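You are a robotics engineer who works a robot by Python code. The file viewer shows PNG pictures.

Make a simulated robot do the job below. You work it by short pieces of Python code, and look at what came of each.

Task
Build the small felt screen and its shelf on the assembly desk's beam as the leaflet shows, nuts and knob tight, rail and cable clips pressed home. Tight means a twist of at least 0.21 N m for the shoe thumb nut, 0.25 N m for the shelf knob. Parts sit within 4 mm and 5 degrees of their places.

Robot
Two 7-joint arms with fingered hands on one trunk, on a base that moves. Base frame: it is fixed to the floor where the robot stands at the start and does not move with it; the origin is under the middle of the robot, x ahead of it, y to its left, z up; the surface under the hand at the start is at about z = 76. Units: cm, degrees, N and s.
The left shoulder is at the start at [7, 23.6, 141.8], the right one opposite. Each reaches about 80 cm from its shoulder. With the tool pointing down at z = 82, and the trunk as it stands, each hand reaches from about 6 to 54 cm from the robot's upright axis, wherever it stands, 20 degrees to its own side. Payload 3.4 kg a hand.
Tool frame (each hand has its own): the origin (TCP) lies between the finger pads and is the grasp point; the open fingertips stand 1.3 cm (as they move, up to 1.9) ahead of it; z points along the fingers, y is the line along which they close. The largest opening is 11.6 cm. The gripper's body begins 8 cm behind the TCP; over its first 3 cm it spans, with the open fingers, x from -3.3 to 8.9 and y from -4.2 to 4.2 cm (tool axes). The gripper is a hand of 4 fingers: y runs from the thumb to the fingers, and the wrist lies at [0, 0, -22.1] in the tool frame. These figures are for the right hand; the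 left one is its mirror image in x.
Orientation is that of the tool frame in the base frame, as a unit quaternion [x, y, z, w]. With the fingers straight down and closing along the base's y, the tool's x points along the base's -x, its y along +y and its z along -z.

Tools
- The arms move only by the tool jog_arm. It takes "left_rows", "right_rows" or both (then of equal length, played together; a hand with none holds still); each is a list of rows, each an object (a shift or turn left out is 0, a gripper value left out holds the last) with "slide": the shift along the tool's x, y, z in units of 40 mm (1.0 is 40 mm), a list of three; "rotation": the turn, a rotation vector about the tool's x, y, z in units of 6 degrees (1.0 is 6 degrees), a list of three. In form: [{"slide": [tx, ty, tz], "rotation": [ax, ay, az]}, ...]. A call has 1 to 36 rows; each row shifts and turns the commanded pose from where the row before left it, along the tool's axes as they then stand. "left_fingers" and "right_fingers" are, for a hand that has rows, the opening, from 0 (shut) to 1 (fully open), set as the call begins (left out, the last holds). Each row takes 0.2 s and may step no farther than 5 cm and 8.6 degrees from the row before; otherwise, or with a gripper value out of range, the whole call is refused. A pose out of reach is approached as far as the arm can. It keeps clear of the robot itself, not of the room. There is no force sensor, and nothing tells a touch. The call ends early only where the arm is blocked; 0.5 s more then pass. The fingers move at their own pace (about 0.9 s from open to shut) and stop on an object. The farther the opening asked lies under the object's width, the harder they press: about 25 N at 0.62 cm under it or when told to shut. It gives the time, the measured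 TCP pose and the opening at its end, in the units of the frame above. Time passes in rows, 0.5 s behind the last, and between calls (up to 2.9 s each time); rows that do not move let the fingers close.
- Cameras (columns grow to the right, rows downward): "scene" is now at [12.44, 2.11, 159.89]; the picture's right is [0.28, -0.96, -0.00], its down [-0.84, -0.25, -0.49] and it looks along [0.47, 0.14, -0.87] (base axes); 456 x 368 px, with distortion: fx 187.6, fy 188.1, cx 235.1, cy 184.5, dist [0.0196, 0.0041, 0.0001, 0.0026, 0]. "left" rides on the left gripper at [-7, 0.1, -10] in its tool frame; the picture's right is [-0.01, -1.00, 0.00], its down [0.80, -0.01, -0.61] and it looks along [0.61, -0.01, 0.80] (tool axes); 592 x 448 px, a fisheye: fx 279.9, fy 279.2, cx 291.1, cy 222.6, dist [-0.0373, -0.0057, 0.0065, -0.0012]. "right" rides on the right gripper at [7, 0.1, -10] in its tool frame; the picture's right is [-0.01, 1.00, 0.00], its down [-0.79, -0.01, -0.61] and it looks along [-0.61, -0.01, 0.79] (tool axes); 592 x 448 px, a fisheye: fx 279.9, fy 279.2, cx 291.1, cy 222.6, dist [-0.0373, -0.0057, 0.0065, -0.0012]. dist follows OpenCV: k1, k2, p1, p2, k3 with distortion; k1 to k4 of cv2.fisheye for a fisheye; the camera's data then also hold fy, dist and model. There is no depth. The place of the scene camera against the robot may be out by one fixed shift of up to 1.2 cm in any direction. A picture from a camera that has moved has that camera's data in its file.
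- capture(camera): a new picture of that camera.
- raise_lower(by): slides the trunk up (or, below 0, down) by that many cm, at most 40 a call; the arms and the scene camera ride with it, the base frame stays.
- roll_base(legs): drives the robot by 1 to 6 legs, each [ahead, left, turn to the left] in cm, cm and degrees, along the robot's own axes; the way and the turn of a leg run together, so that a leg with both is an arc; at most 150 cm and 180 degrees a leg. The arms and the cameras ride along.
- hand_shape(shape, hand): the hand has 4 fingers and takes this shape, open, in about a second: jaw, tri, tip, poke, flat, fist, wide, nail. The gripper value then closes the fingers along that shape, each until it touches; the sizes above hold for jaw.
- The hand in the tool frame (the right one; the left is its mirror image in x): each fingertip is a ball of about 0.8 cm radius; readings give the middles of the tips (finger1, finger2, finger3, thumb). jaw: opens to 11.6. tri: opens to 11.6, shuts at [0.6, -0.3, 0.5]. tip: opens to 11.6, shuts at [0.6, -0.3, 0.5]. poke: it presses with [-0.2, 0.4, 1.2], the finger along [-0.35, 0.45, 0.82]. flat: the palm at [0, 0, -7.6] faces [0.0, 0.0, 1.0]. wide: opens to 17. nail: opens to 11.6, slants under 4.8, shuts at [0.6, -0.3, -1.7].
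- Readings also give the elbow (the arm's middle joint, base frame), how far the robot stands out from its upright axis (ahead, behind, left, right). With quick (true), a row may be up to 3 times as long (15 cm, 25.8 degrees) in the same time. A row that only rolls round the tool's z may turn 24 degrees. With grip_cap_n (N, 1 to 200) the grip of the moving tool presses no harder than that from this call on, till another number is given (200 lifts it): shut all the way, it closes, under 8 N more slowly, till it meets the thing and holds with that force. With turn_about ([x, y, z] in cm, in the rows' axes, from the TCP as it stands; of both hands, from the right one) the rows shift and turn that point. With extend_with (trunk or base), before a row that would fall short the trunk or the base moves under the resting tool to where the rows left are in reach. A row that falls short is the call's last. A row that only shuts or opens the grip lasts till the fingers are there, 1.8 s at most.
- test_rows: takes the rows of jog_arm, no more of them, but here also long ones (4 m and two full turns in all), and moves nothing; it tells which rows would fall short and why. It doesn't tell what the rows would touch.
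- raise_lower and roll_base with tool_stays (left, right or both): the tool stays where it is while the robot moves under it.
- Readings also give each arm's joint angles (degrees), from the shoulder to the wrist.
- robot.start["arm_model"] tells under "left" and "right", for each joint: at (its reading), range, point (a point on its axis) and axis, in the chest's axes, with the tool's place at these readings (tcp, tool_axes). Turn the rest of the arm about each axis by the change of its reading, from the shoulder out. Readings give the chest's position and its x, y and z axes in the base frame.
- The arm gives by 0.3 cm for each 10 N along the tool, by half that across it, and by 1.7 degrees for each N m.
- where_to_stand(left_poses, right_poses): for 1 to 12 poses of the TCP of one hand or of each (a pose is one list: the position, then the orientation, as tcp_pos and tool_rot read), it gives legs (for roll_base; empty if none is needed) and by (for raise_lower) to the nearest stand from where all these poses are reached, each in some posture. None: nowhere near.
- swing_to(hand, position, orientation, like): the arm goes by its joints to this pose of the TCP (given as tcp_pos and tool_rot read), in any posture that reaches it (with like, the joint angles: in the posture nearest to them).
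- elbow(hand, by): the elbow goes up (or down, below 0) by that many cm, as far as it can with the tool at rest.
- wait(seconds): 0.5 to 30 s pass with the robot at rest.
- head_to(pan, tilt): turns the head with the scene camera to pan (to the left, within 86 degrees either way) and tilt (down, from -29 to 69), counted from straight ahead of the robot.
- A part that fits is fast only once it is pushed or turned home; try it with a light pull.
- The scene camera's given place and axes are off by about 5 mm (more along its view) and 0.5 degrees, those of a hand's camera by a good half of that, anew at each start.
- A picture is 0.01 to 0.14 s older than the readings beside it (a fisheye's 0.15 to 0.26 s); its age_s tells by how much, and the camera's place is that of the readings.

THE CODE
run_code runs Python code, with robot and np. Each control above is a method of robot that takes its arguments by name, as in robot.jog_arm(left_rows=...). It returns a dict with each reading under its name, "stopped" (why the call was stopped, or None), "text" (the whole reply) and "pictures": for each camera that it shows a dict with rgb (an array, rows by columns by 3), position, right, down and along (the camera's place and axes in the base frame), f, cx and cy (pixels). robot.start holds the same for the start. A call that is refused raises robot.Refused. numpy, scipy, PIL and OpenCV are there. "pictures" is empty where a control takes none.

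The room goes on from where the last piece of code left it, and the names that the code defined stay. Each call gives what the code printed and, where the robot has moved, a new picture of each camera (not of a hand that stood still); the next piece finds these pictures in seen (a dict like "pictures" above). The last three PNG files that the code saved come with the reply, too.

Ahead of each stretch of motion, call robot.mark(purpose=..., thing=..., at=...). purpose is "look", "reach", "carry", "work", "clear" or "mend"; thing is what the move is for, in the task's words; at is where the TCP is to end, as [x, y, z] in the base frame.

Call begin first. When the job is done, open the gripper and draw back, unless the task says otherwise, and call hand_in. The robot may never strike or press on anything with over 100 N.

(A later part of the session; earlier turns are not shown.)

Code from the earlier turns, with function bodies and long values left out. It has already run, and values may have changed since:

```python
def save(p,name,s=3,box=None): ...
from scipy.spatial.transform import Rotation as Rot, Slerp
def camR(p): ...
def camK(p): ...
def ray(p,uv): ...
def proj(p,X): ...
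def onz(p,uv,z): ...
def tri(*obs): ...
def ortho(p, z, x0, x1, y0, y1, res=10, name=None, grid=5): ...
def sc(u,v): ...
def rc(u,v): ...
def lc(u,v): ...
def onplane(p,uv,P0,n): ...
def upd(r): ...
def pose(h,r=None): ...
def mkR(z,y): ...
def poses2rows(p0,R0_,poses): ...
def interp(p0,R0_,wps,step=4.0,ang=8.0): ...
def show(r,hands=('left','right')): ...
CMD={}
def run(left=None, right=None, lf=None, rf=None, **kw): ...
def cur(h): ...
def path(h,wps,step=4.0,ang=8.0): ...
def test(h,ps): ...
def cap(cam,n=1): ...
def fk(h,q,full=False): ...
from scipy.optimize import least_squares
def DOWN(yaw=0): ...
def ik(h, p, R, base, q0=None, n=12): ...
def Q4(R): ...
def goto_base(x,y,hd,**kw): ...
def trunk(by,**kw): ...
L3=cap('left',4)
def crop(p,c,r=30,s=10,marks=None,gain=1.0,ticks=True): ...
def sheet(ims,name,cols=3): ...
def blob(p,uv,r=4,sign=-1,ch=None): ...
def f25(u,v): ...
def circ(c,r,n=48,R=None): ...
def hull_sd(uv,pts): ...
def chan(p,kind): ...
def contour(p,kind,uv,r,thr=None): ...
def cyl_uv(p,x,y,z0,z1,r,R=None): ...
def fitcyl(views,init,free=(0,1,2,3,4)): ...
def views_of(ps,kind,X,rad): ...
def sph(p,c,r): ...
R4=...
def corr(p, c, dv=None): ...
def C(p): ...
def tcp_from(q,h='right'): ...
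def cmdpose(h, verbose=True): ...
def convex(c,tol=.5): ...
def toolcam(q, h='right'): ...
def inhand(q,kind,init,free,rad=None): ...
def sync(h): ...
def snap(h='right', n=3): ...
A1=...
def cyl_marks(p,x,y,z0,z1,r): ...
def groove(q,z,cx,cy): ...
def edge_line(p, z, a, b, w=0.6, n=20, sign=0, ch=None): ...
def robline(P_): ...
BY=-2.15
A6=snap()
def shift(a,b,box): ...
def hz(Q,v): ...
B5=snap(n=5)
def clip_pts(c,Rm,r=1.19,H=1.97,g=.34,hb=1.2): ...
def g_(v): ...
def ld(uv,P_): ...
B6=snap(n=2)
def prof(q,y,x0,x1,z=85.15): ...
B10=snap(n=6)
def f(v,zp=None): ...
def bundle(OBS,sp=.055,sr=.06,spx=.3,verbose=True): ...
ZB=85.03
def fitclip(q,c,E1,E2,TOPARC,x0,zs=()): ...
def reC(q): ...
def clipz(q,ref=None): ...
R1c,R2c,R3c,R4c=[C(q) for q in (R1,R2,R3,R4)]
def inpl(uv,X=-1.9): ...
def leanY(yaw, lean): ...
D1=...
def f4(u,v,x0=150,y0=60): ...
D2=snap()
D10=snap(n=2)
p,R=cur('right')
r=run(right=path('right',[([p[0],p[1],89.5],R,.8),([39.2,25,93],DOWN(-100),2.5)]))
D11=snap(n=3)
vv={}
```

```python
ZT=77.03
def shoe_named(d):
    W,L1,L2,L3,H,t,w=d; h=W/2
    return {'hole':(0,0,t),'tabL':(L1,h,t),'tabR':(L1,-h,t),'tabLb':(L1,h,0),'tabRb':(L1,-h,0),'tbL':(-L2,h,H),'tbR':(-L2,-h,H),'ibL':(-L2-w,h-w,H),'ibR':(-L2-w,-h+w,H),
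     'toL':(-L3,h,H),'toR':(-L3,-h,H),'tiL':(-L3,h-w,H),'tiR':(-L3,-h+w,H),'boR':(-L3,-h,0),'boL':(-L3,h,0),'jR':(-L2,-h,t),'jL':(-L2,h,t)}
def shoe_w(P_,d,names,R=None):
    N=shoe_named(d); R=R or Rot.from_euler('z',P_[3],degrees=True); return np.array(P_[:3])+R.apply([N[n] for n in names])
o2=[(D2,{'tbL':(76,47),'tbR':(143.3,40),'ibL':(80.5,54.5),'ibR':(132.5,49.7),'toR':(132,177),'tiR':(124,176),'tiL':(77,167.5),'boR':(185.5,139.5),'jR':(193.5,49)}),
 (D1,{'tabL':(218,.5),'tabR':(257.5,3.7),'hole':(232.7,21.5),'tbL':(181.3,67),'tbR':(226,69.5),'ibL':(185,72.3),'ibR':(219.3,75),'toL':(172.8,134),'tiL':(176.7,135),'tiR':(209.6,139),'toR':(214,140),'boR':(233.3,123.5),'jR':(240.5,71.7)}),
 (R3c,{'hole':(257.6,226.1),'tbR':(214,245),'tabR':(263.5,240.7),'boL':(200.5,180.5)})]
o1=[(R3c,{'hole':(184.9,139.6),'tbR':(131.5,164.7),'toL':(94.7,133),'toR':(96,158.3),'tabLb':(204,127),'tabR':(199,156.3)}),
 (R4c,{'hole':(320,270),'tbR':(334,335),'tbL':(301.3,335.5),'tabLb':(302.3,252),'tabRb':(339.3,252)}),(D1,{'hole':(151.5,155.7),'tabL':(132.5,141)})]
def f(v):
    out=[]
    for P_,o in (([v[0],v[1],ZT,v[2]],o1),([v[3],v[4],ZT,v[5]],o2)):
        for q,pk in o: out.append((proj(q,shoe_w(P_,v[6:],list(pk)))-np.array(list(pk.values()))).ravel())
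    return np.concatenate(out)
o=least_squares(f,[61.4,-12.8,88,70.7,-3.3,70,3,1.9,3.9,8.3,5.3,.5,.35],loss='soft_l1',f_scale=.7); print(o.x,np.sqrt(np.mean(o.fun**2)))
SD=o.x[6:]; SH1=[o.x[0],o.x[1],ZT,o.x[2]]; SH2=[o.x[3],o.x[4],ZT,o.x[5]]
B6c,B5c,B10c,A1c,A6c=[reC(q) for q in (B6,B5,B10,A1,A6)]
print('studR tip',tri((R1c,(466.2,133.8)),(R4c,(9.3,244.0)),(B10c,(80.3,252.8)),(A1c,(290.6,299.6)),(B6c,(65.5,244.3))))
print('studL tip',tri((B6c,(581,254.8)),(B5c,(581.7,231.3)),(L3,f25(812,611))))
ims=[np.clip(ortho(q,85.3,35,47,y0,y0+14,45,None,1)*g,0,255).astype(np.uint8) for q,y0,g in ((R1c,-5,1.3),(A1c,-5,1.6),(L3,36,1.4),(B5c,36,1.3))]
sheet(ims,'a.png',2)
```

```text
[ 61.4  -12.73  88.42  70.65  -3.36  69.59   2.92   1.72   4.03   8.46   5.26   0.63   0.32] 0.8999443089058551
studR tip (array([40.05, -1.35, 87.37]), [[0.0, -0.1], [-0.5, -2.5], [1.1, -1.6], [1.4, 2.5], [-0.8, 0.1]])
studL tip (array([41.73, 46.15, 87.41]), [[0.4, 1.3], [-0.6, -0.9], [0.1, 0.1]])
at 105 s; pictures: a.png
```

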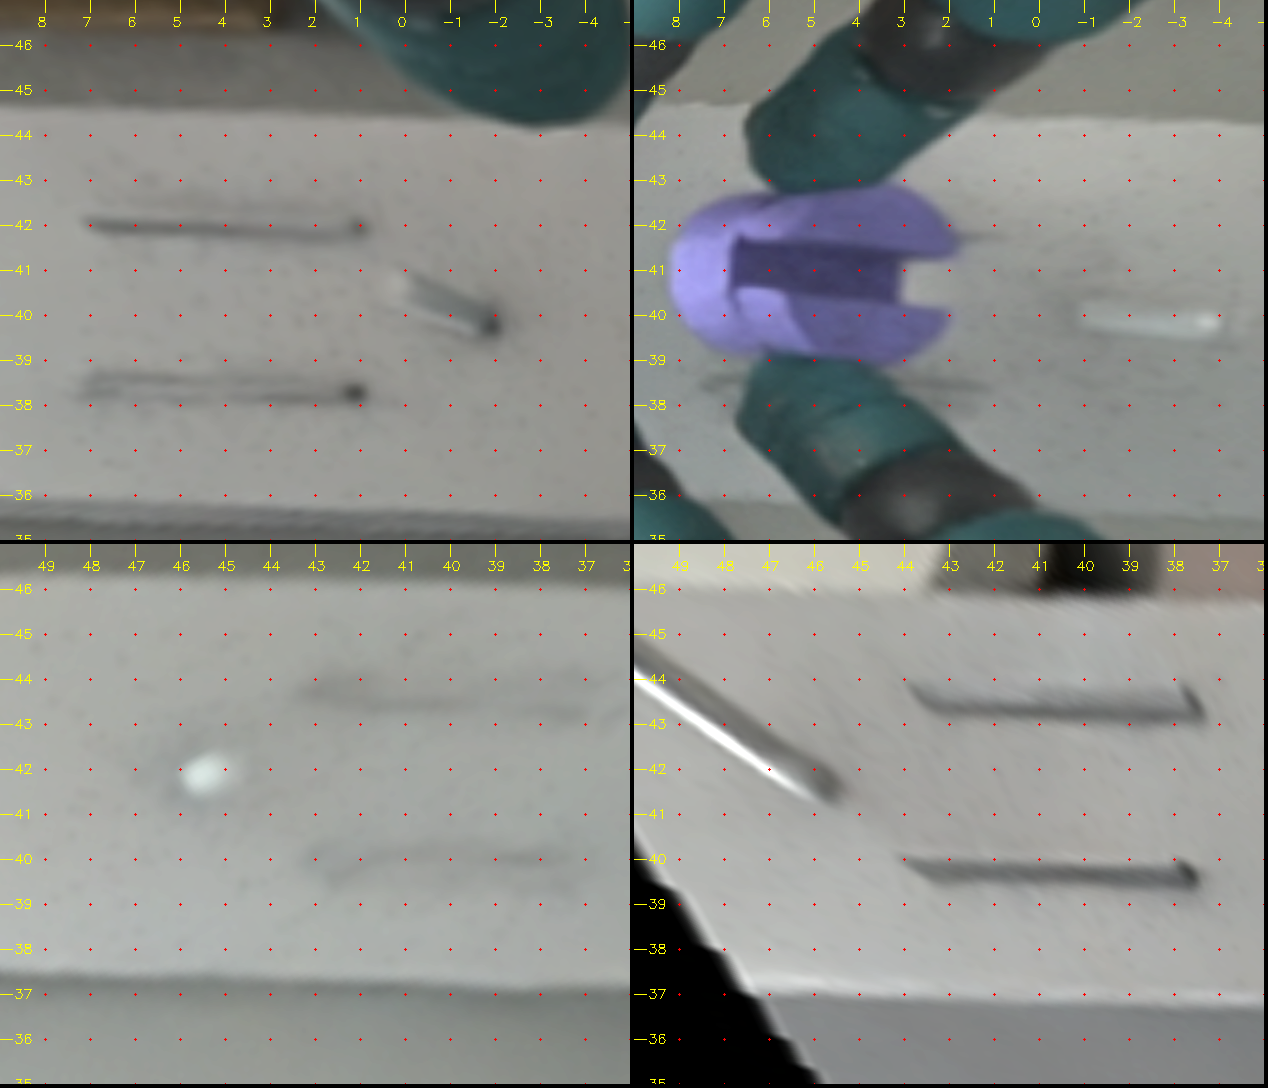

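```python
studR=np.array([40.05,-1.4,87.37]); studL=np.array([41.8,46.1,87.4]); UB=np.array([np.sin(np.radians(2.15)),np.cos(np.radians(2.15)),0])
UC=-(SD[2]+SD[3])/2; GH=3.7
def shoe_grasp(P_):
    u=np.array([np.cos(np.radians(P_[3])),np.sin(np.radians(P_[3])),0]); return np.array(P_[:3])+u*UC+[0,0,GH+.5],DOWN(P_[3]-180)
g1,Q1=shoe_grasp(SH1); print(g1)
pl,Qpl=shoe_grasp([studR[0],studR[1],ZB,BY-90+360]); print(pl)
sync('right')
ps=path('right',[([50,5,93],DOWN(-96),4.5),(g1+[0,1,7],Q1,4.5),(g1,Q1)]); test('right',ps)
ps2=interp(g1,Q1,[(g1+[0,0,8],Q1),([54,-8,93],DOWN(-2)),(pl+[0,0,3.6],Qpl),(pl,Qpl)],ang=24)
print(len(ps2)); test('right',[(g1+[0,0,7],Q1),(g1,Q1),(g1+[0,0,8],Q1),([54,-8,93],DOWN(-2)),(pl+[0,0,3.6],Qpl),(pl,Qpl),(studR+[0,0,2.5],DOWN(60)),(studR+[0,0,-.5],DOWN(60)),(studR+[0,0,-.5],DOWN(-60))])
print(robot.test_rows(right_rows=poses2rows(*cur('right'),[(g1+[0,0,7],Q1),([54,-8,93],DOWN(-2)),(pl+[0,0,3.6],Qpl)]))['text'])
```

```text
[ 61.23 -18.97  81.23]
[40.28  4.84 89.23]
14 every row is in reach
12
9 every row is in reach
every row is in reach
right fingertips at the last pose, as now bent (base frame): [[39.6, 3.0, 92.3], [39.6, 6.8, 92.6], [40.6, 6.7, 92.6], [40.5, 2.9, 92.4]]
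at 105 s; pictures: scene
```

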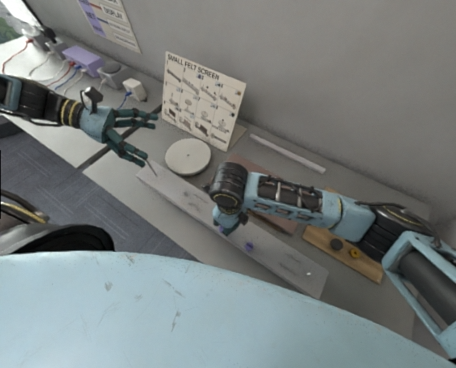

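```python
robot.mark(purpose='reach',thing='shoe',at=g1.tolist())
r=upd(robot.hand_shape(shape='jaw',hand='right'))
r=run(right=path('right',[([50,3,92.5],DOWN(-96),4.8),(g1+[-.5,1,7],Q1,4.8),(g1+[0,0,4],Q1,2.5)]),rf=0.42); print(r['right_elbow'],r['right_fingertips'])
E1_=snap(n=3)
def shoe_lines(P_,d,R=None):
    N=shoe_named(d); R=R or Rot.from_euler('z',P_[3],degrees=True); out=[]
    for a,b in [('tabL','tabR'),('tabL','jL'),('tabR','jR'),('tbL','tbR'),('tbL','toL'),('tbR','toR'),('ibL','ibR'),('ibL','tiL'),('ibR','tiR'),('tabLb','tabRb'),('jL','tbL'),('jR','tbR')]:
        out.append(np.linspace(N[a],N[b],14))
    out.append(circ([0,0,d[5]],.45,24)); return np.array(P_[:3])+R.apply(np.concatenate(out))
sheet([crop(E1_,(298,170),110,5,[(proj(E1_,shoe_lines(SH1,SD)),(0,255,0))],2.2)],'a.png',1)
```

```text
right at [ 61.14 -19.1   85.27] err [-0.09 -0.13  0.04] roterr [0.25 0.24 0.12] w 4.89 q [44.0, 76.4, -76.5, 100.4, 73.0, -61.4, 43.5]
[39.79, -34.55, 123.07] [[1.87, 3.13, 0.51], [-1.86, 3.33, 0.37], [-1.94, -3.22, 0.5], [1.97, -3.22, 0.37]]
at 110 s; pictures: scene, right, a.png
```

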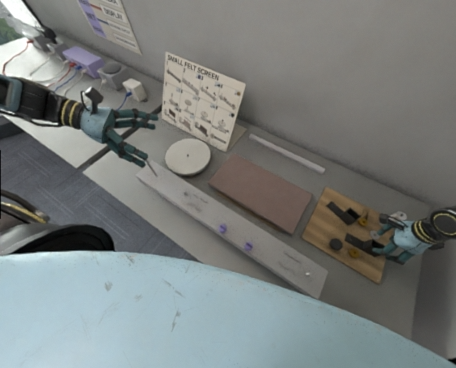

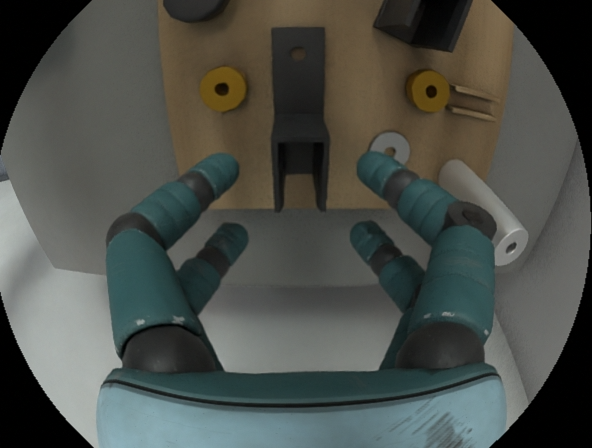

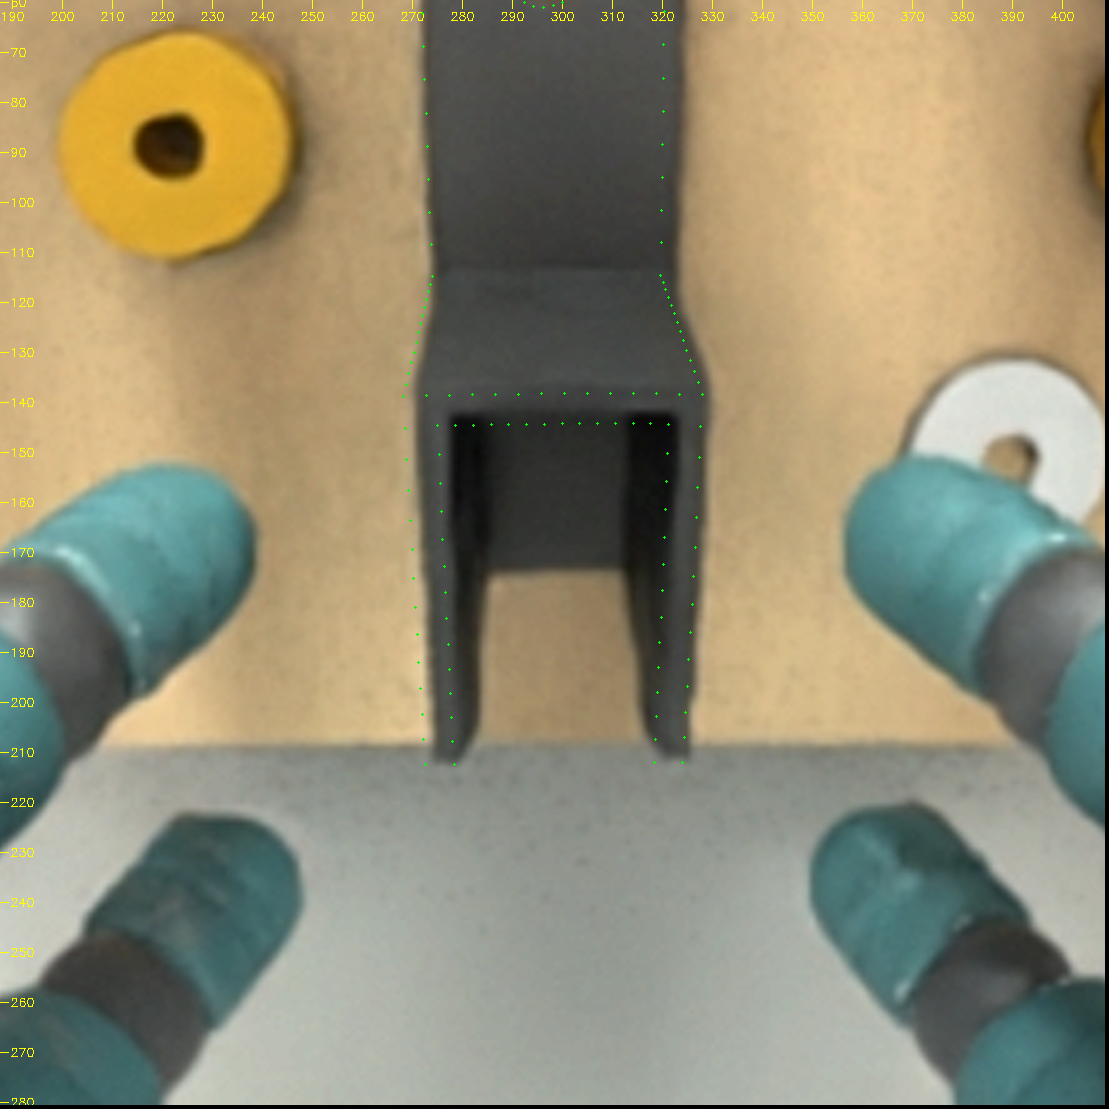

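```python
p,R=cur('right'); d=g1+[.1,.06,0]-E1_['tcp']; print(d); tg=p+d; tg[2]=g1[2]
r=run(right=path('right',[(tg+[0,0,2],Q1,2),(tg,Q1,1)]))
E2_=snap(n=1)
r=run(right=[(tg,Q1)]*6,rf=0.19); print(r['right_fingertips'])
E3_=snap(n=1)
sheet([crop(E2_,(298,170),130,3,None,2.2),crop(E3_,(298,170),130,3,None,2.2)],'a.png',2)
```

```text
[ 0.15  0.1  -4.05]
right at [ 61.29 -18.95  81.16] err [-0.09 -0.07 -0.07] roterr [0.25 0.24 0.12] w 4.89 q [41.1, 71.1, -77.7, 93.4, 71.1, -57.2, 42.5]
right at [ 61.29 -18.93  81.17] err [-0.09 -0.05 -0.06] roterr [0.25 0.24 0.12] w 2.77 q [41.1, 71.1, -77.8, 93.4, 71.0, -57.3, 42.6]
[[1.87, 1.96, 0.33], [-1.9, 1.98, 0.42], [-1.95, -1.89, 0.47], [1.99, -1.98, 0.25]]
at 113 s; pictures: scene, right, a.png
```

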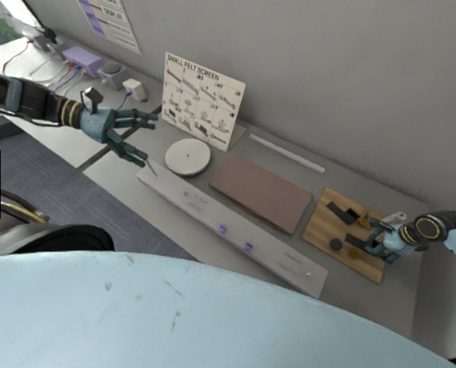

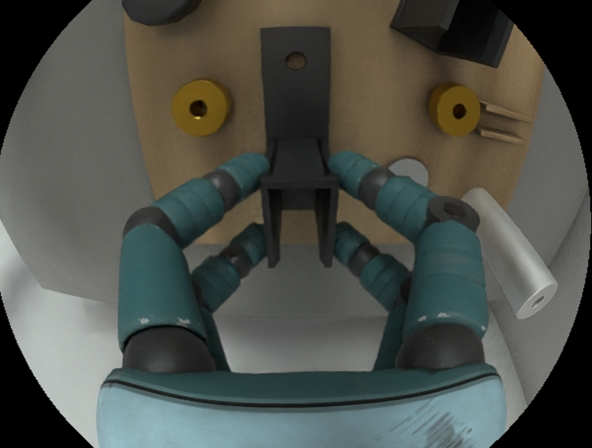

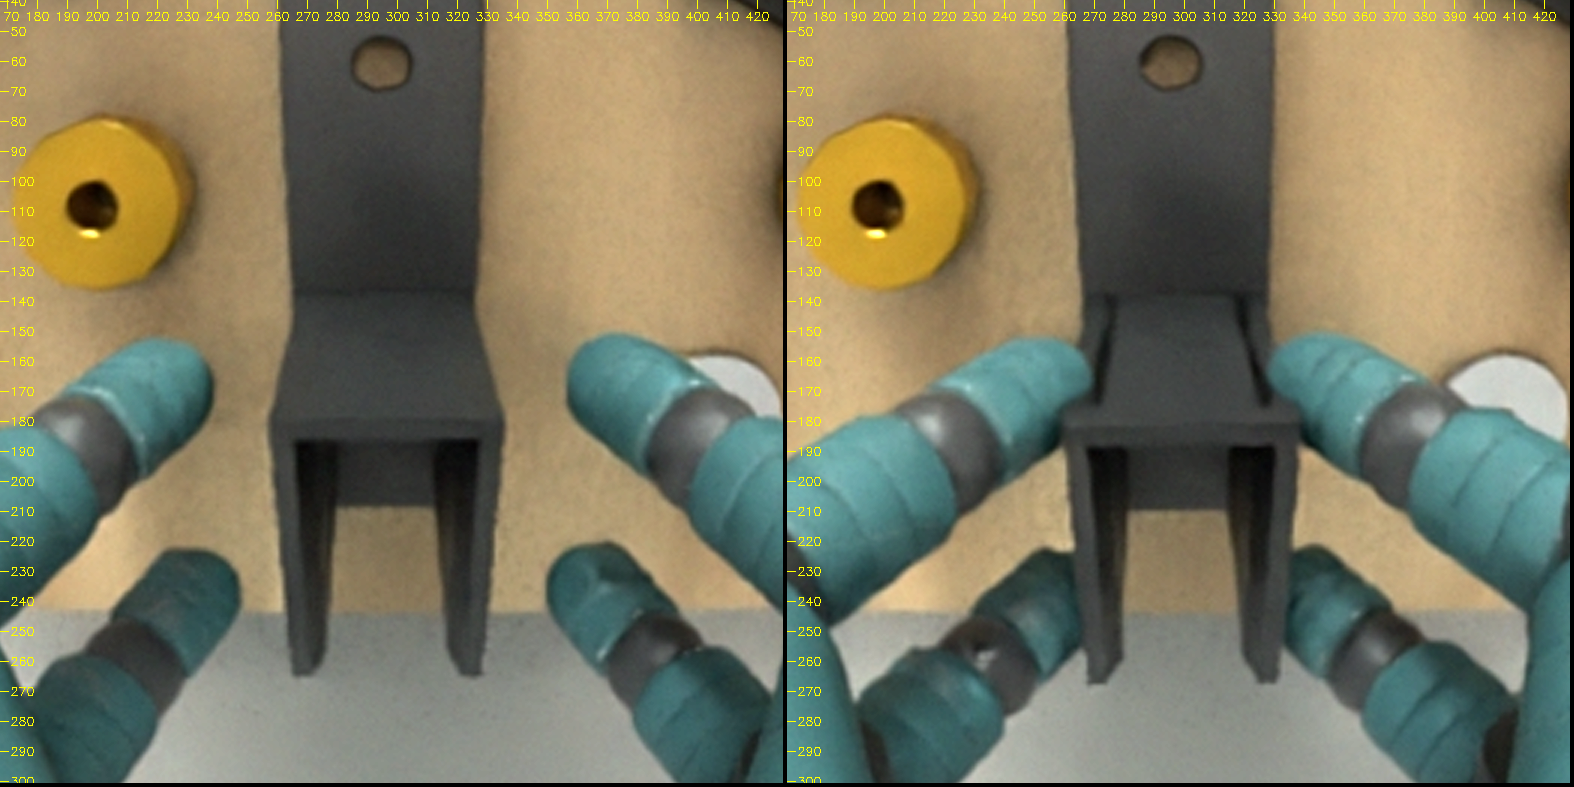

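```python
def smooth(h,pts,yaws=None,n=None,Rs=None):
    # flowing path through pts (spline), turning evenly between the first and last orientation
    from scipy.interpolate import PchipInterpolator
    p,R=cur(h); P_=np.array([p]+[np.array(q,float) for q in pts]); s=np.r_[0,np.cumsum(np.linalg.norm(np.diff(P_,axis=0),axis=1))]
    f=PchipInterpolator(s,P_); u=np.linspace(0,1,n+1)[1:]
    return [(f(t*s[-1]),Rs(t)) for t in u]
robot.mark(purpose='carry',thing='shoe',at=pl.tolist())
p,R=cur('right'); y0=SH1[3]-180; y1=BY+90
ps=path('right',[(p+[0,0,1.5],R,1.5),(p+[0,0,4.5],R,3)])
CMDs=cur('right'); CMD['right']=ps[-1]
ps+=smooth('right',[[60,-17.5,92],[52,-7,93.3],pl+[1.0,0,3.9]],n=22,Rs=lambda t:DOWN(y0+(y1-y0)*t)); CMD['right']=CMDs
t=test('right',ps)
if 'every row' in t:
    r=run(right=ps); print(r['right_fingertips'],r['right_elbow'])
    E4_=snap(n=4); save(E4_,'a.png',4,(180,0,420,290))
```

```text
24 every row is in reach
right at [41.19  4.98 93.23] err [-0.09  0.14  0.1 ] roterr [0.09 0.57 0.21] w 2.78 q [56.5, 48.7, -92.4, 139.4, 54.9, -88.8, -71.7]
[[1.87, 1.96, 0.33], [-1.9, 1.98, 0.42], [-1.95, -1.89, 0.47], [1.99, -1.98, 0.25]] [47.3, -24.92, 117.43]
at 119 s; pictures: scene, right, a.png
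```

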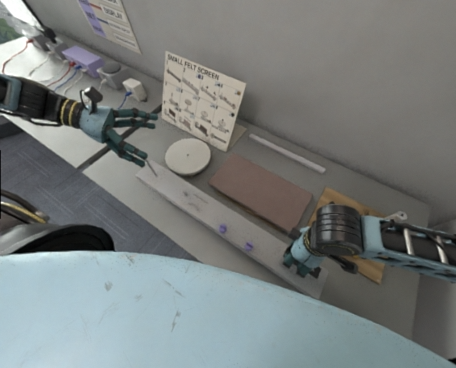

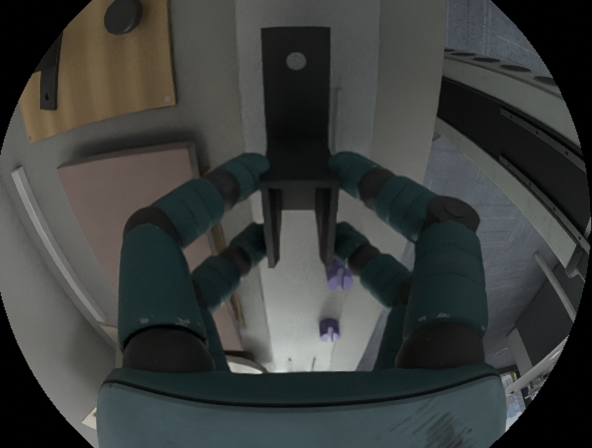

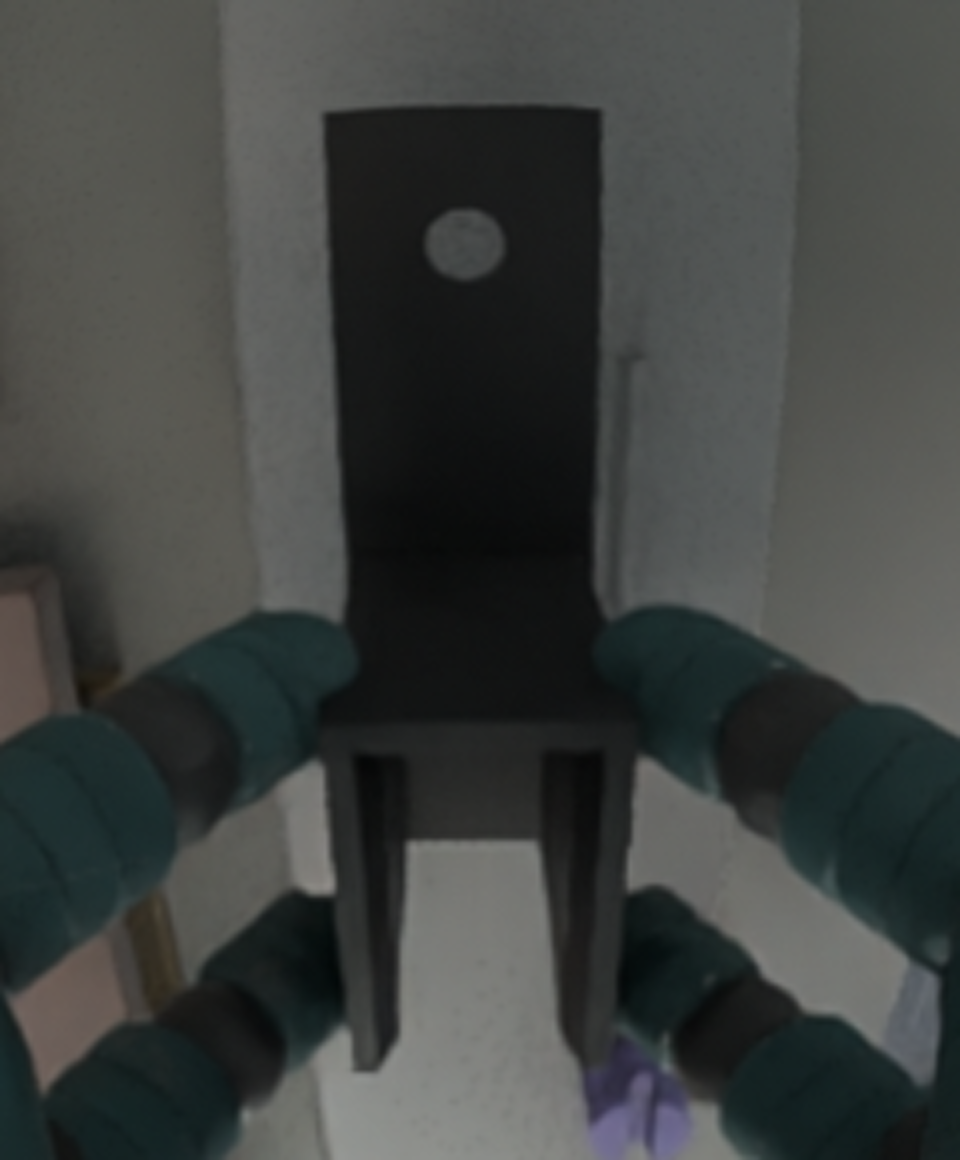

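```python
def shoe_in(q,bott=4.12):
    z=q['tcp'][2]-bott
    u=blob(q,(296,61),12,1); h=onz(q,u,z+.28)
    L=edge_line(q,z+.55,*[(h+q['R'].apply([k,-1.46,0]))[:2] for k in(1.4,-3.3)],.35,14); Rr=edge_line(q,z+.55,*[(h+q['R'].apply([k,1.46,0]))[:2] for k in(1.4,-3.3)],.35,14)
    M=(L+Rr)/2; k,yaw,e=robline(M); return h,-yaw,np.linalg.norm(L-Rr,axis=1).mean()
h,yw,w=shoe_in(E4_); print(h,yw,w)
print('beam',robline(edge_line(E4_,ZB,(35.55,-3),(35.8,4),.4)),robline(edge_line(E4_,ZB,(44.4,-3),(44.65,4),.4)))
p,R=cur('right'); dR=Rot.from_euler('z',BY-yw,degrees=True); piv=h-E4_['tcp']
tg=p+piv-dR.apply(piv)+np.r_[studR[:2]-h[:2],0]; tg[2]=87.4+.5+4.15; Qs=dR*R
r=run(right=path('right',[(tg,Qs,.7)]))
E5_=snap(n=4); h,yw,w=shoe_in(E5_); print(h,yw,w)
sheet([crop(E5_,(296,61),20,18,[(proj(E5_,circ([studR[0],studR[1],87.4],.3,24)),(0,255,0))],2.0)],'a.png',1)
```

```text
[41.03 -1.15 89.37] -1.6961160540469804 3.166273449828902
beam (array([ 0.04, 35.69]), np.float64(2.0668957717801777), np.float64(0.012501432135366275)) (array([ 0.03, 44.62]), np.float64(1.5135584812060943), np.float64(0.03795875263642311))
right at [40.26  4.74 91.99] err [-0.09  0.16 -0.06] roterr [-0.09 -0.24  0.17] w 2.78 q [54.8, 48.3, -94.5, 139.7, 51.1, -88.6, -69.7]
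[40.09 -1.41 88.21] -2.2949611894621538 3.173567756970526
at 120 s; pictures: scene, right, a.png
```

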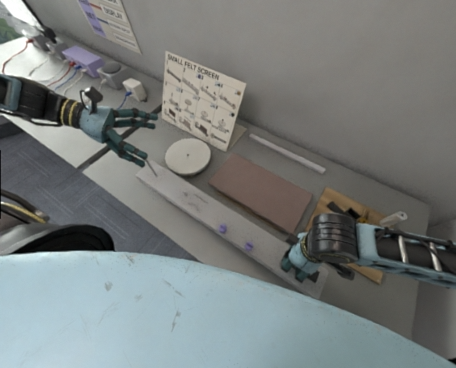

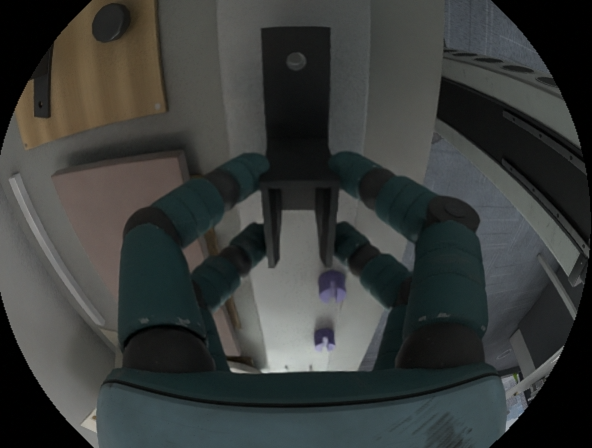

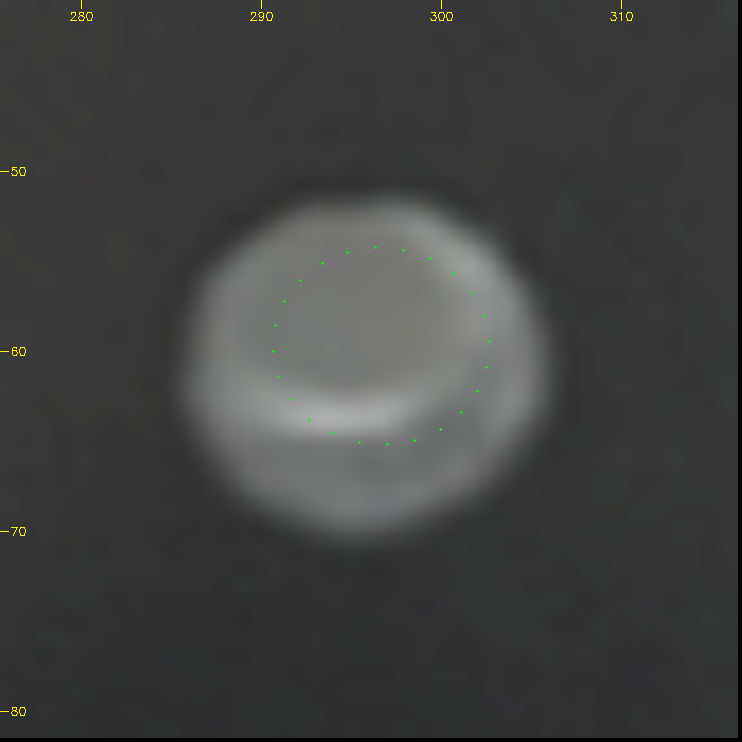

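```python
s_=onz(E5_,(295.3,57.3),87.35); print(s_); studR=s_.copy()
p,R=cur('right'); dR=Rot.from_euler('z',.15,degrees=True); piv=h-E5_['tcp']
tg=p+piv-dR.apply(piv)+np.r_[s_[:2]-h[:2],0]; Qs=dR*R
r=run(right=path('right',[(tg+[0,0,-.2],Qs,.3),(tg+[0,0,-1.1],Qs,.3),(tg+[0,0,-2.25],Qs,.5)]))
E6_=snap(n=3); print(E6_['tcp'],shift(E5_,E6_,(255,172,342,215)),shift(E5_,E6_,(255,20,340,36)))
sheet([crop(E6_,(296,120),110,5,None,2.0)],'a.png',1)
```

```text
[40.11 -1.53 87.35]
right at [40.31  4.47 89.82] err [-0.04  0.01  0.02] roterr [-0.   -0.16  0.02] w 2.77 q [52.8, 48.5, -96.6, 137.1, 47.5, -85.7, -70.8]
[40.33  4.48 89.83] (array([-0.29,  0.06]), np.float32(0.99)) (array([-0.32,  0.05]), np.float32(0.99))
at 122 s; pictures: scene, right, a.png
```

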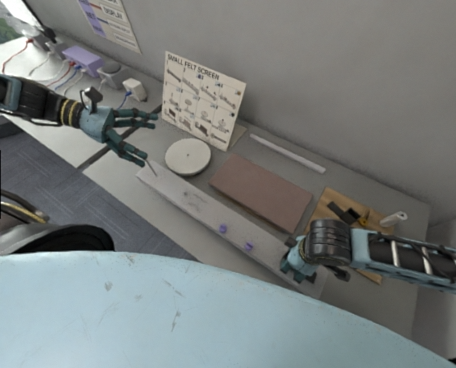

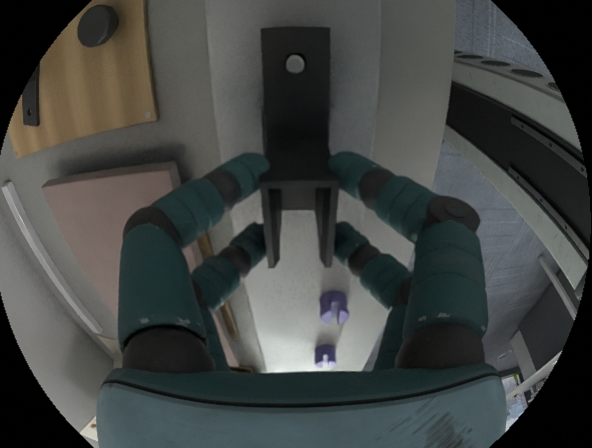

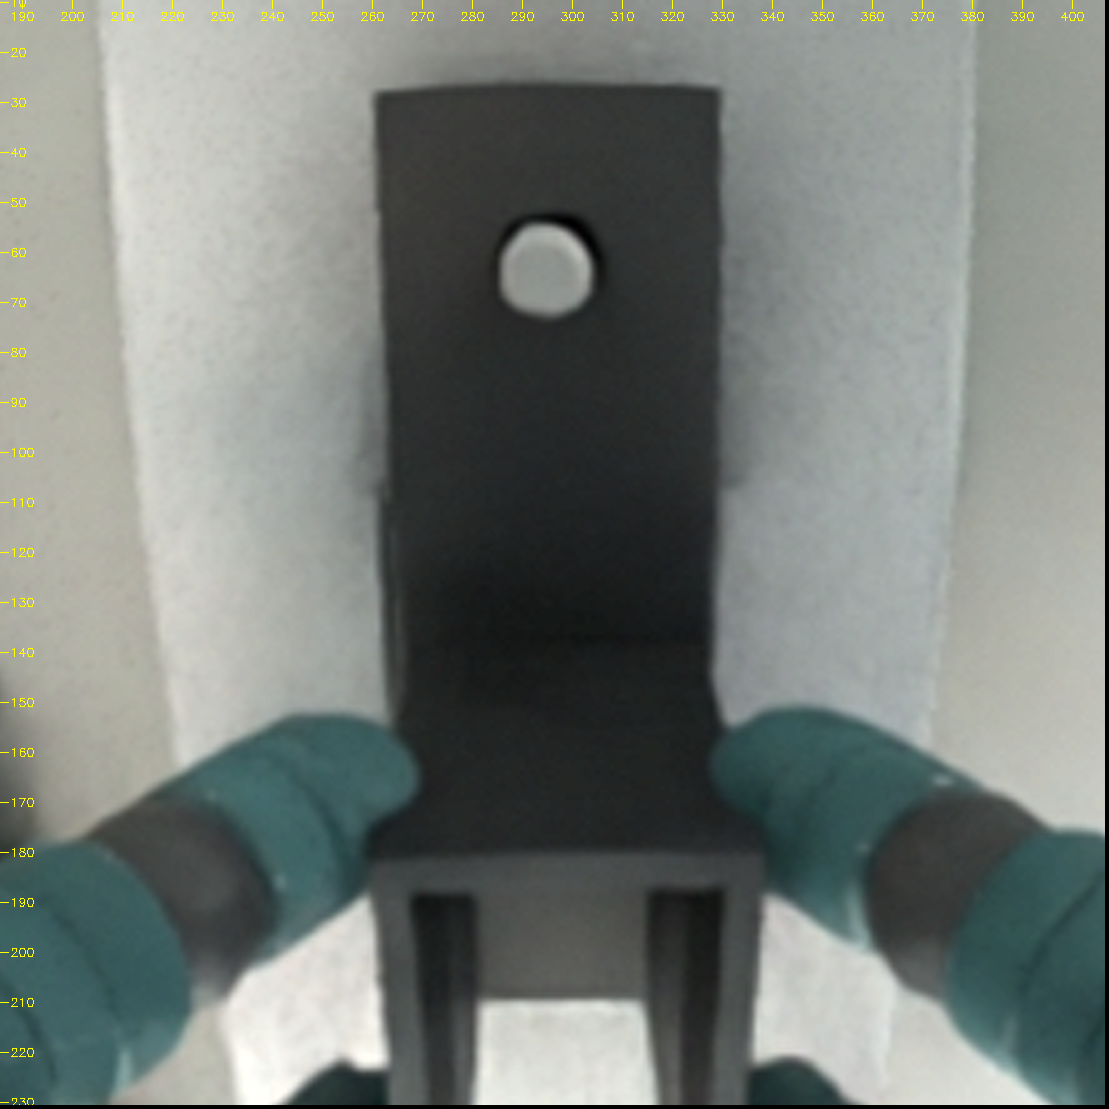

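```python
p,R=cur('right')
r=run(right=path('right',[([p[0],p[1],89.05],R,.25)]))
E7_=snap(n=2); print(E7_['tcp'],shift(E5_,E7_,(255,172,342,215)),shift(E5_,E7_,(255,20,340,36)))
robot.mark(purpose='clear',thing='shoe',at=[p[0],p[1],94])
p,R=cur('right')
r=run(right=[(p,R)]*6,rf=0.43); print(r['right_fingertips'])
E8_=snap(n=2); print(E8_['tcp'],shift(E7_,E8_,(265,172,335,215)),shift(E7_,E8_,(255,20,340,36)))
sheet([crop(E7_,(296,140),130,3,None,2.0),crop(E8_,(296,140),130,3,[(proj(E8_,shoe_lines([studR[0],studR[1],ZB,BY-90],SD)),(0,255,0))],2.0)],'a.png',2)
```

```text
right at [40.3   4.52 89.26] err [-0.05  0.06  0.21] roterr [-0.09 -0.24  0.02] w 2.78 q [52.3, 48.2, -97.0, 136.2, 46.8, -85.1, -71.1]
[40.31  4.54 89.28] (array([-0.48,  0.23]), np.float32(0.96)) (array([-0.22, -0.64]), np.float32(0.98))
right at [40.35  4.37 88.98] err [-0.   -0.09 -0.07] roterr [-0.09 -0.24  0.02] w 4.98 q [52.1, 48.2, -97.2, 136.0, 46.5, -84.9, -71.1]
[[1.88, 3.36, 0.55], [-1.9, 3.3, 0.46], [-1.87, -3.41, 0.39], [1.88, -3.35, 0.53]]
[40.36  4.44 89.05] (array([-0.63,  4.13]), np.float32(0.94)) (array([-0.99,  1.24]), np.float32(0.98))
at 126 s; pictures: scene, right, a.png
```

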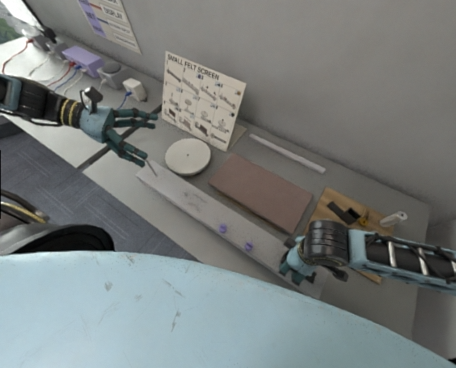

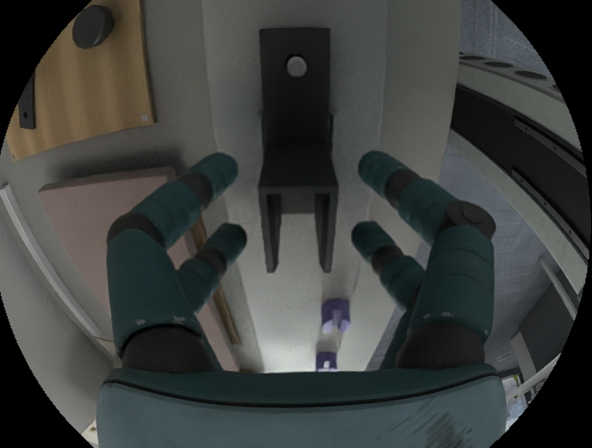

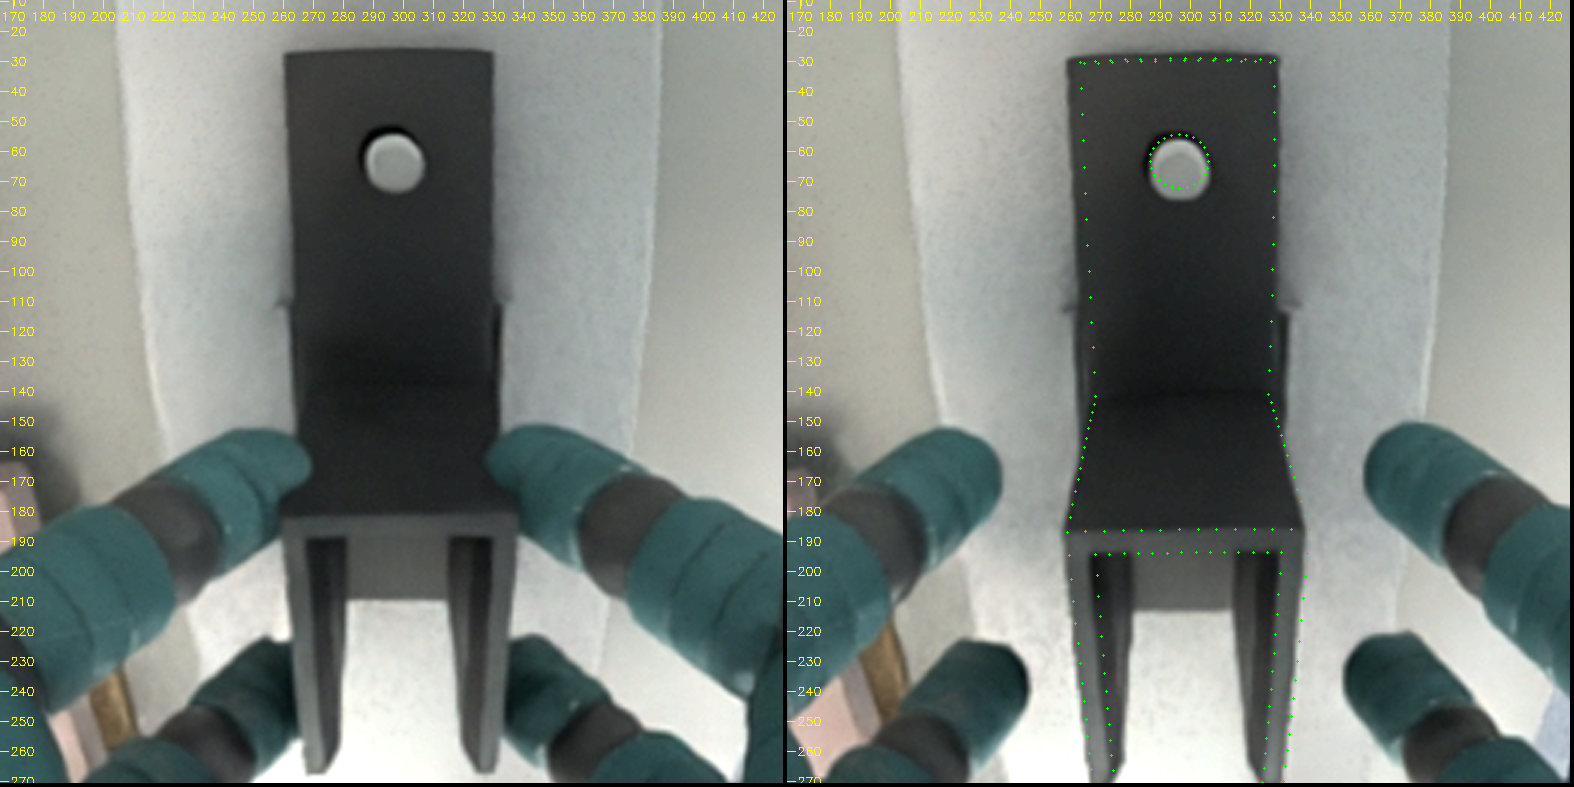

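```python
g2,Q2=shoe_grasp(SH2); plL,QplL=shoe_grasp([studL[0],studL[1],ZB,BY+90]); print(g2,plL)
nut2=np.array([69.85,-14.7,78.4]); nut1=np.array([56.76,-14.6,78.4])
TT={'g2':(g2,Q2),'nut2':(nut2,DOWN(-30)),'plL':(plL,QplL),'plLh':(plL+[0,0,4],QplL),'nutL':(studL+[0,0,-1],DOWN(0)),'nutLh':(studL+[0,0,3],DOWN(0))}
print(robot.where_to_stand(right_poses=[list(map(float,v[0]))+Q4(v[1]) for v in TT.values()])['text'])
for base in [(12,18,25,128.8),(14,20,25,128.8),(13,17,32,128.8)]:
    print(base)
    for k,(v,Q) in TT.items():
        e,q,el=ik('right',v,Q,base,[45,20,-75,80,50,-80,30],2); print(' ',k,round(e,2),q.round(),el.round())
```

```text
[68.47 -9.21 81.23] [41.57 39.86 89.23]
legs: [[7.5, 7.5, 0.0], [0.0, 0.0, 15.0]]
by: -10.0
(12, 18, 25, 128.8)
  g2 0.0 [ 12.  64. -34.  78.  67. -67.  49.] [ 43. -20. 116.]
  nut2 0.0 [ 17.  62. -40.  63.  74. -61. -44.] [ 44. -19. 116.]
  plL 0.0 [  38.   -1.  -68.   86.   36. -101.   98.] [ 43.  10. 108.]
  plLh 0.0 [  43.    0.  -69.   91.   42. -105.  102.] [ 45.  10. 110.]
  nutL 0.0 [ 54. -12. -86.  61.  54. -83.   9.] [ 44.  16. 114.]
  nutLh 0.0 [ 59. -10. -86.  67.  59. -87.  12.] [ 45.  16. 116.]
(14, 20, 25, 128.8)
  g2 0.0 [  7.  70. -35.  83.  72. -62.  50.] [ 44. -20. 118.]
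  nut2 0.0 [ 10.  66. -36.  67.  76. -59. -45.] [ 44. -19. 117.]
  plL 0.0 [  34.    2.  -68.   94.   33. -104.  100.] [ 44.  10. 107.]
  plLh 0.0 [  41.    3.  -70.   98.   41. -107.  105.] [ 46.  11. 109.]
  nutL 0.0 [ 55.  -8. -90.  71.  56. -83.  15.] [ 47.  17. 114.]
  nutLh 0.0 [ 60.  -6. -89.  76.  60. -87.  18.] [ 49.  17. 115.]
(13, 17, 32, 128.8)
  g2 0.0 [ -2.  79. -35.  86.  79. -54.  56.] [ 47. -21. 122.]
  nut2 0.0 [ -9.  70. -21.  72.  78. -56. -40.] [ 45. -20. 118.]
  plL 0.0 [  32.    3.  -62.   92.   31. -104.  100.] [ 44.  10. 106.]
  plLh 0.0 [  37.    3.  -63.   96.   36. -109.  104.] [ 46.  11. 108.]
  nutL 0.0 [ 57.  -5. -88.  68.  57. -82.  16.] [ 48.  17. 114.]
  nutLh 0.0 [ 61.  -3. -87.  74.  62. -86.  19.] [ 49.  17. 116.]
at 126 s; pictures: scene
```

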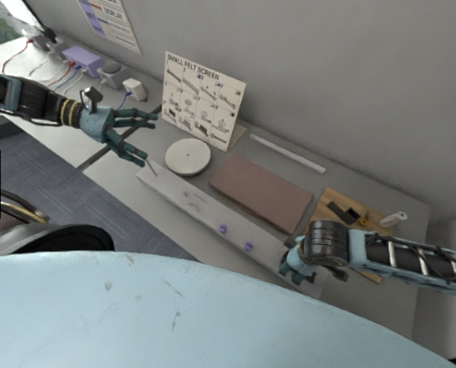

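```python
def chain(h,*parts):
    # parts: functions that return poses from the current end
    keep=cur(h); ps=[]
    for f in parts:
        ps+=f(); CMD[h]=ps[-1]
    CMD[h]=keep; return ps
robot.mark(purpose='reach',thing='shoe',at=g2.tolist())
p,R=cur('right'); y0=87.8; y1=SH2[3]-180
ps=chain('right',lambda:path('right',[(p+[0,0,3.6],R,2)]),lambda:smooth('right',[[47,1,94],[60,-5,92],g2+[0,0,4.3]],n=24,Rs=lambda t:DOWN(y0+(y1-y0)*t)))
t=test('right',ps)
if 'every row' in t:
    r=run(right=ps); print(r['right_elbow'])
    F1=snap(n=3)
    sheet([crop(F1,(298,130),125,4,[(proj(F1,shoe_lines(SH2,SD)),(0,255,0))],2.2)],'a.png',1); print(F1['tcp'])
```

```text
26 every row is in reach
right at [68.5  -9.2  85.53] err [0.03 0.01 0.  ] roterr [-0.01  0.41  0.05] w 4.98 q [46.5, 53.0, -66.4, 83.5, 66.7, -75.1, 63.3]
[45.52, -27.34, 116.63]
[68.48 -9.21 85.55]
at 131 s; pictures: scene, right, a.png
```

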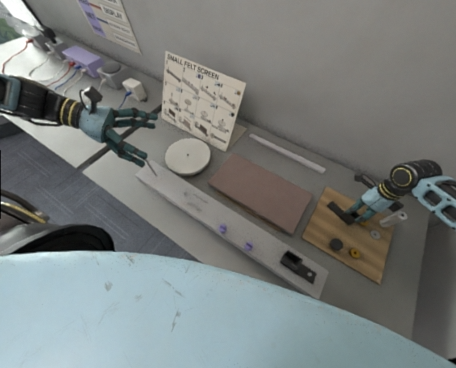

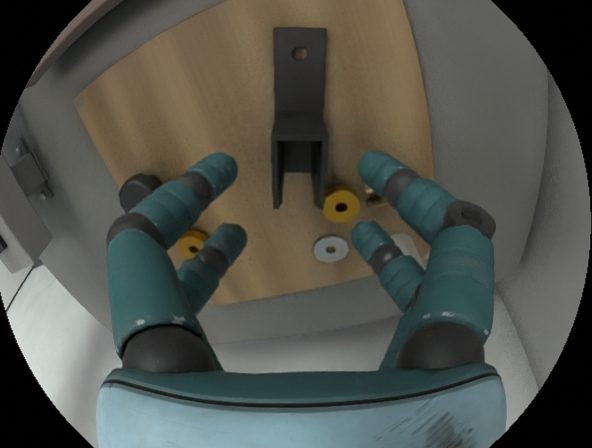

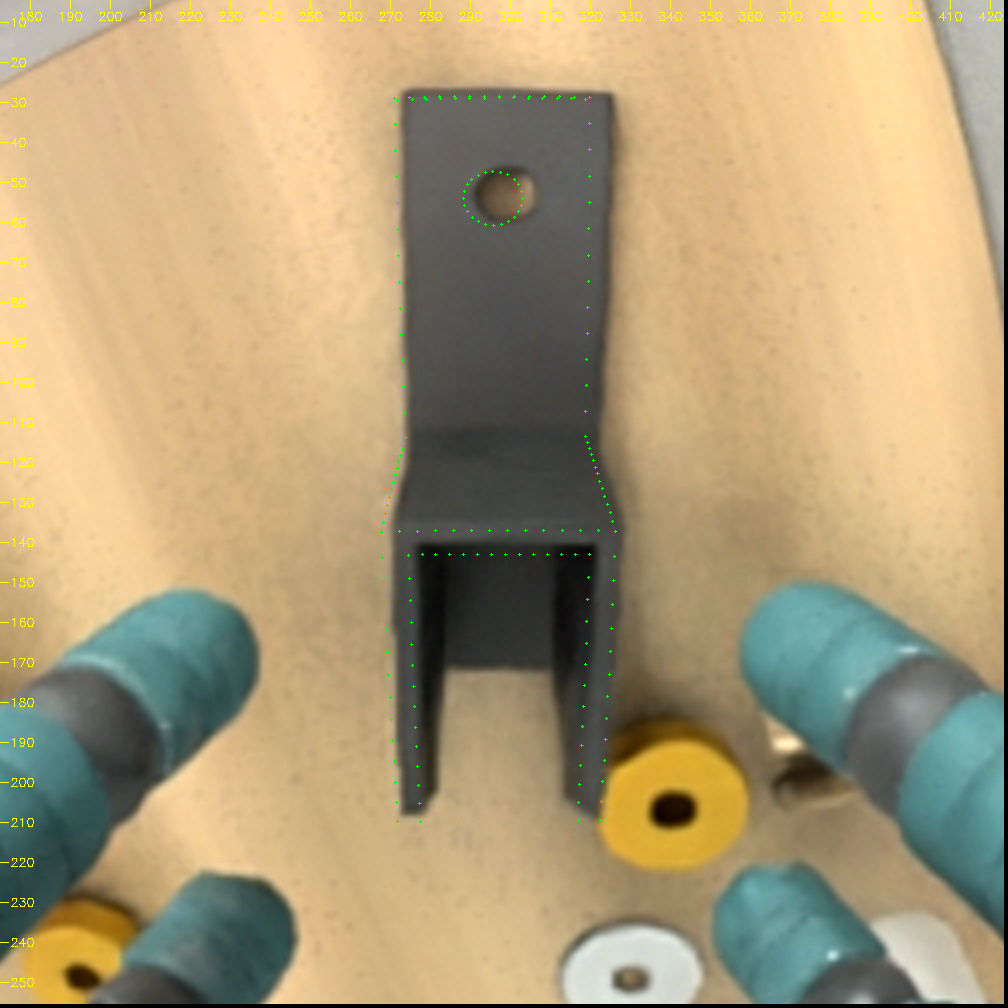

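```python
p,R=cur('right'); Q2=DOWN(SH2[3]-180-1.2); tg=p+R.apply([.08,.06,0]); tg[2]=g2[2]
r=run(right=path('right',[(tg+[0,0,2],Q2,2.3),(tg,Q2,1)]))
r=run(right=[(tg,Q2)]*6,rf=0.19); print(r['right_fingertips'])
ft=np.array(r['right_fingertips'])
if np.all(np.abs(ft[:,1])>1.75):
    robot.mark(purpose='carry',thing='shoe',at=plL.tolist())
    r=run(right=path('right',[(tg+[0,0,1.5],Q2,1.5),(tg+[-2,2,8],Q2,3.5),([60,2,93.3],DOWN(-106),4)])); print(r['right_fingertips'])
    F2=snap(n=2); print(shift(E4_,F2,(255,172,342,215)),shift(E4_,F2,(255,20,340,75)))
```

```text
right at [68.59 -9.32 81.2 ] err [ 0.04 -0.16 -0.03] roterr [-0.    0.41  0.17] w 4.98 q [43.9, 48.6, -67.3, 75.9, 64.6, -70.2, 61.9]
right at [68.62 -9.24 81.04] err [ 0.07 -0.08 -0.19] roterr [-0.    0.41  0.17] w 2.63 q [43.8, 48.5, -67.3, 75.8, 64.6, -70.1, 61.9]
[[1.9, 1.96, 0.35], [-1.99, 1.95, 0.39], [-1.93, -2.0, 0.33], [1.89, -1.9, 0.34]]
right at [60.04  1.99 93.34] err [ 0.04 -0.01  0.04] roterr [-0.18 -0.14  0.15] w 2.63 q [50.8, 49.5, -68.0, 109.3, 63.7, -89.3, 85.8]
[[1.9, 1.96, 0.35], [-1.99, 1.95, 0.39], [-1.93, -2.0, 0.33], [1.86, -1.95, 0.32]]
(array([-0.22, -1.89]), np.float32(0.82)) (array([ 0.49, -3.42]), np.float32(0.89))
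at 137 s; pictures: scene, right
```

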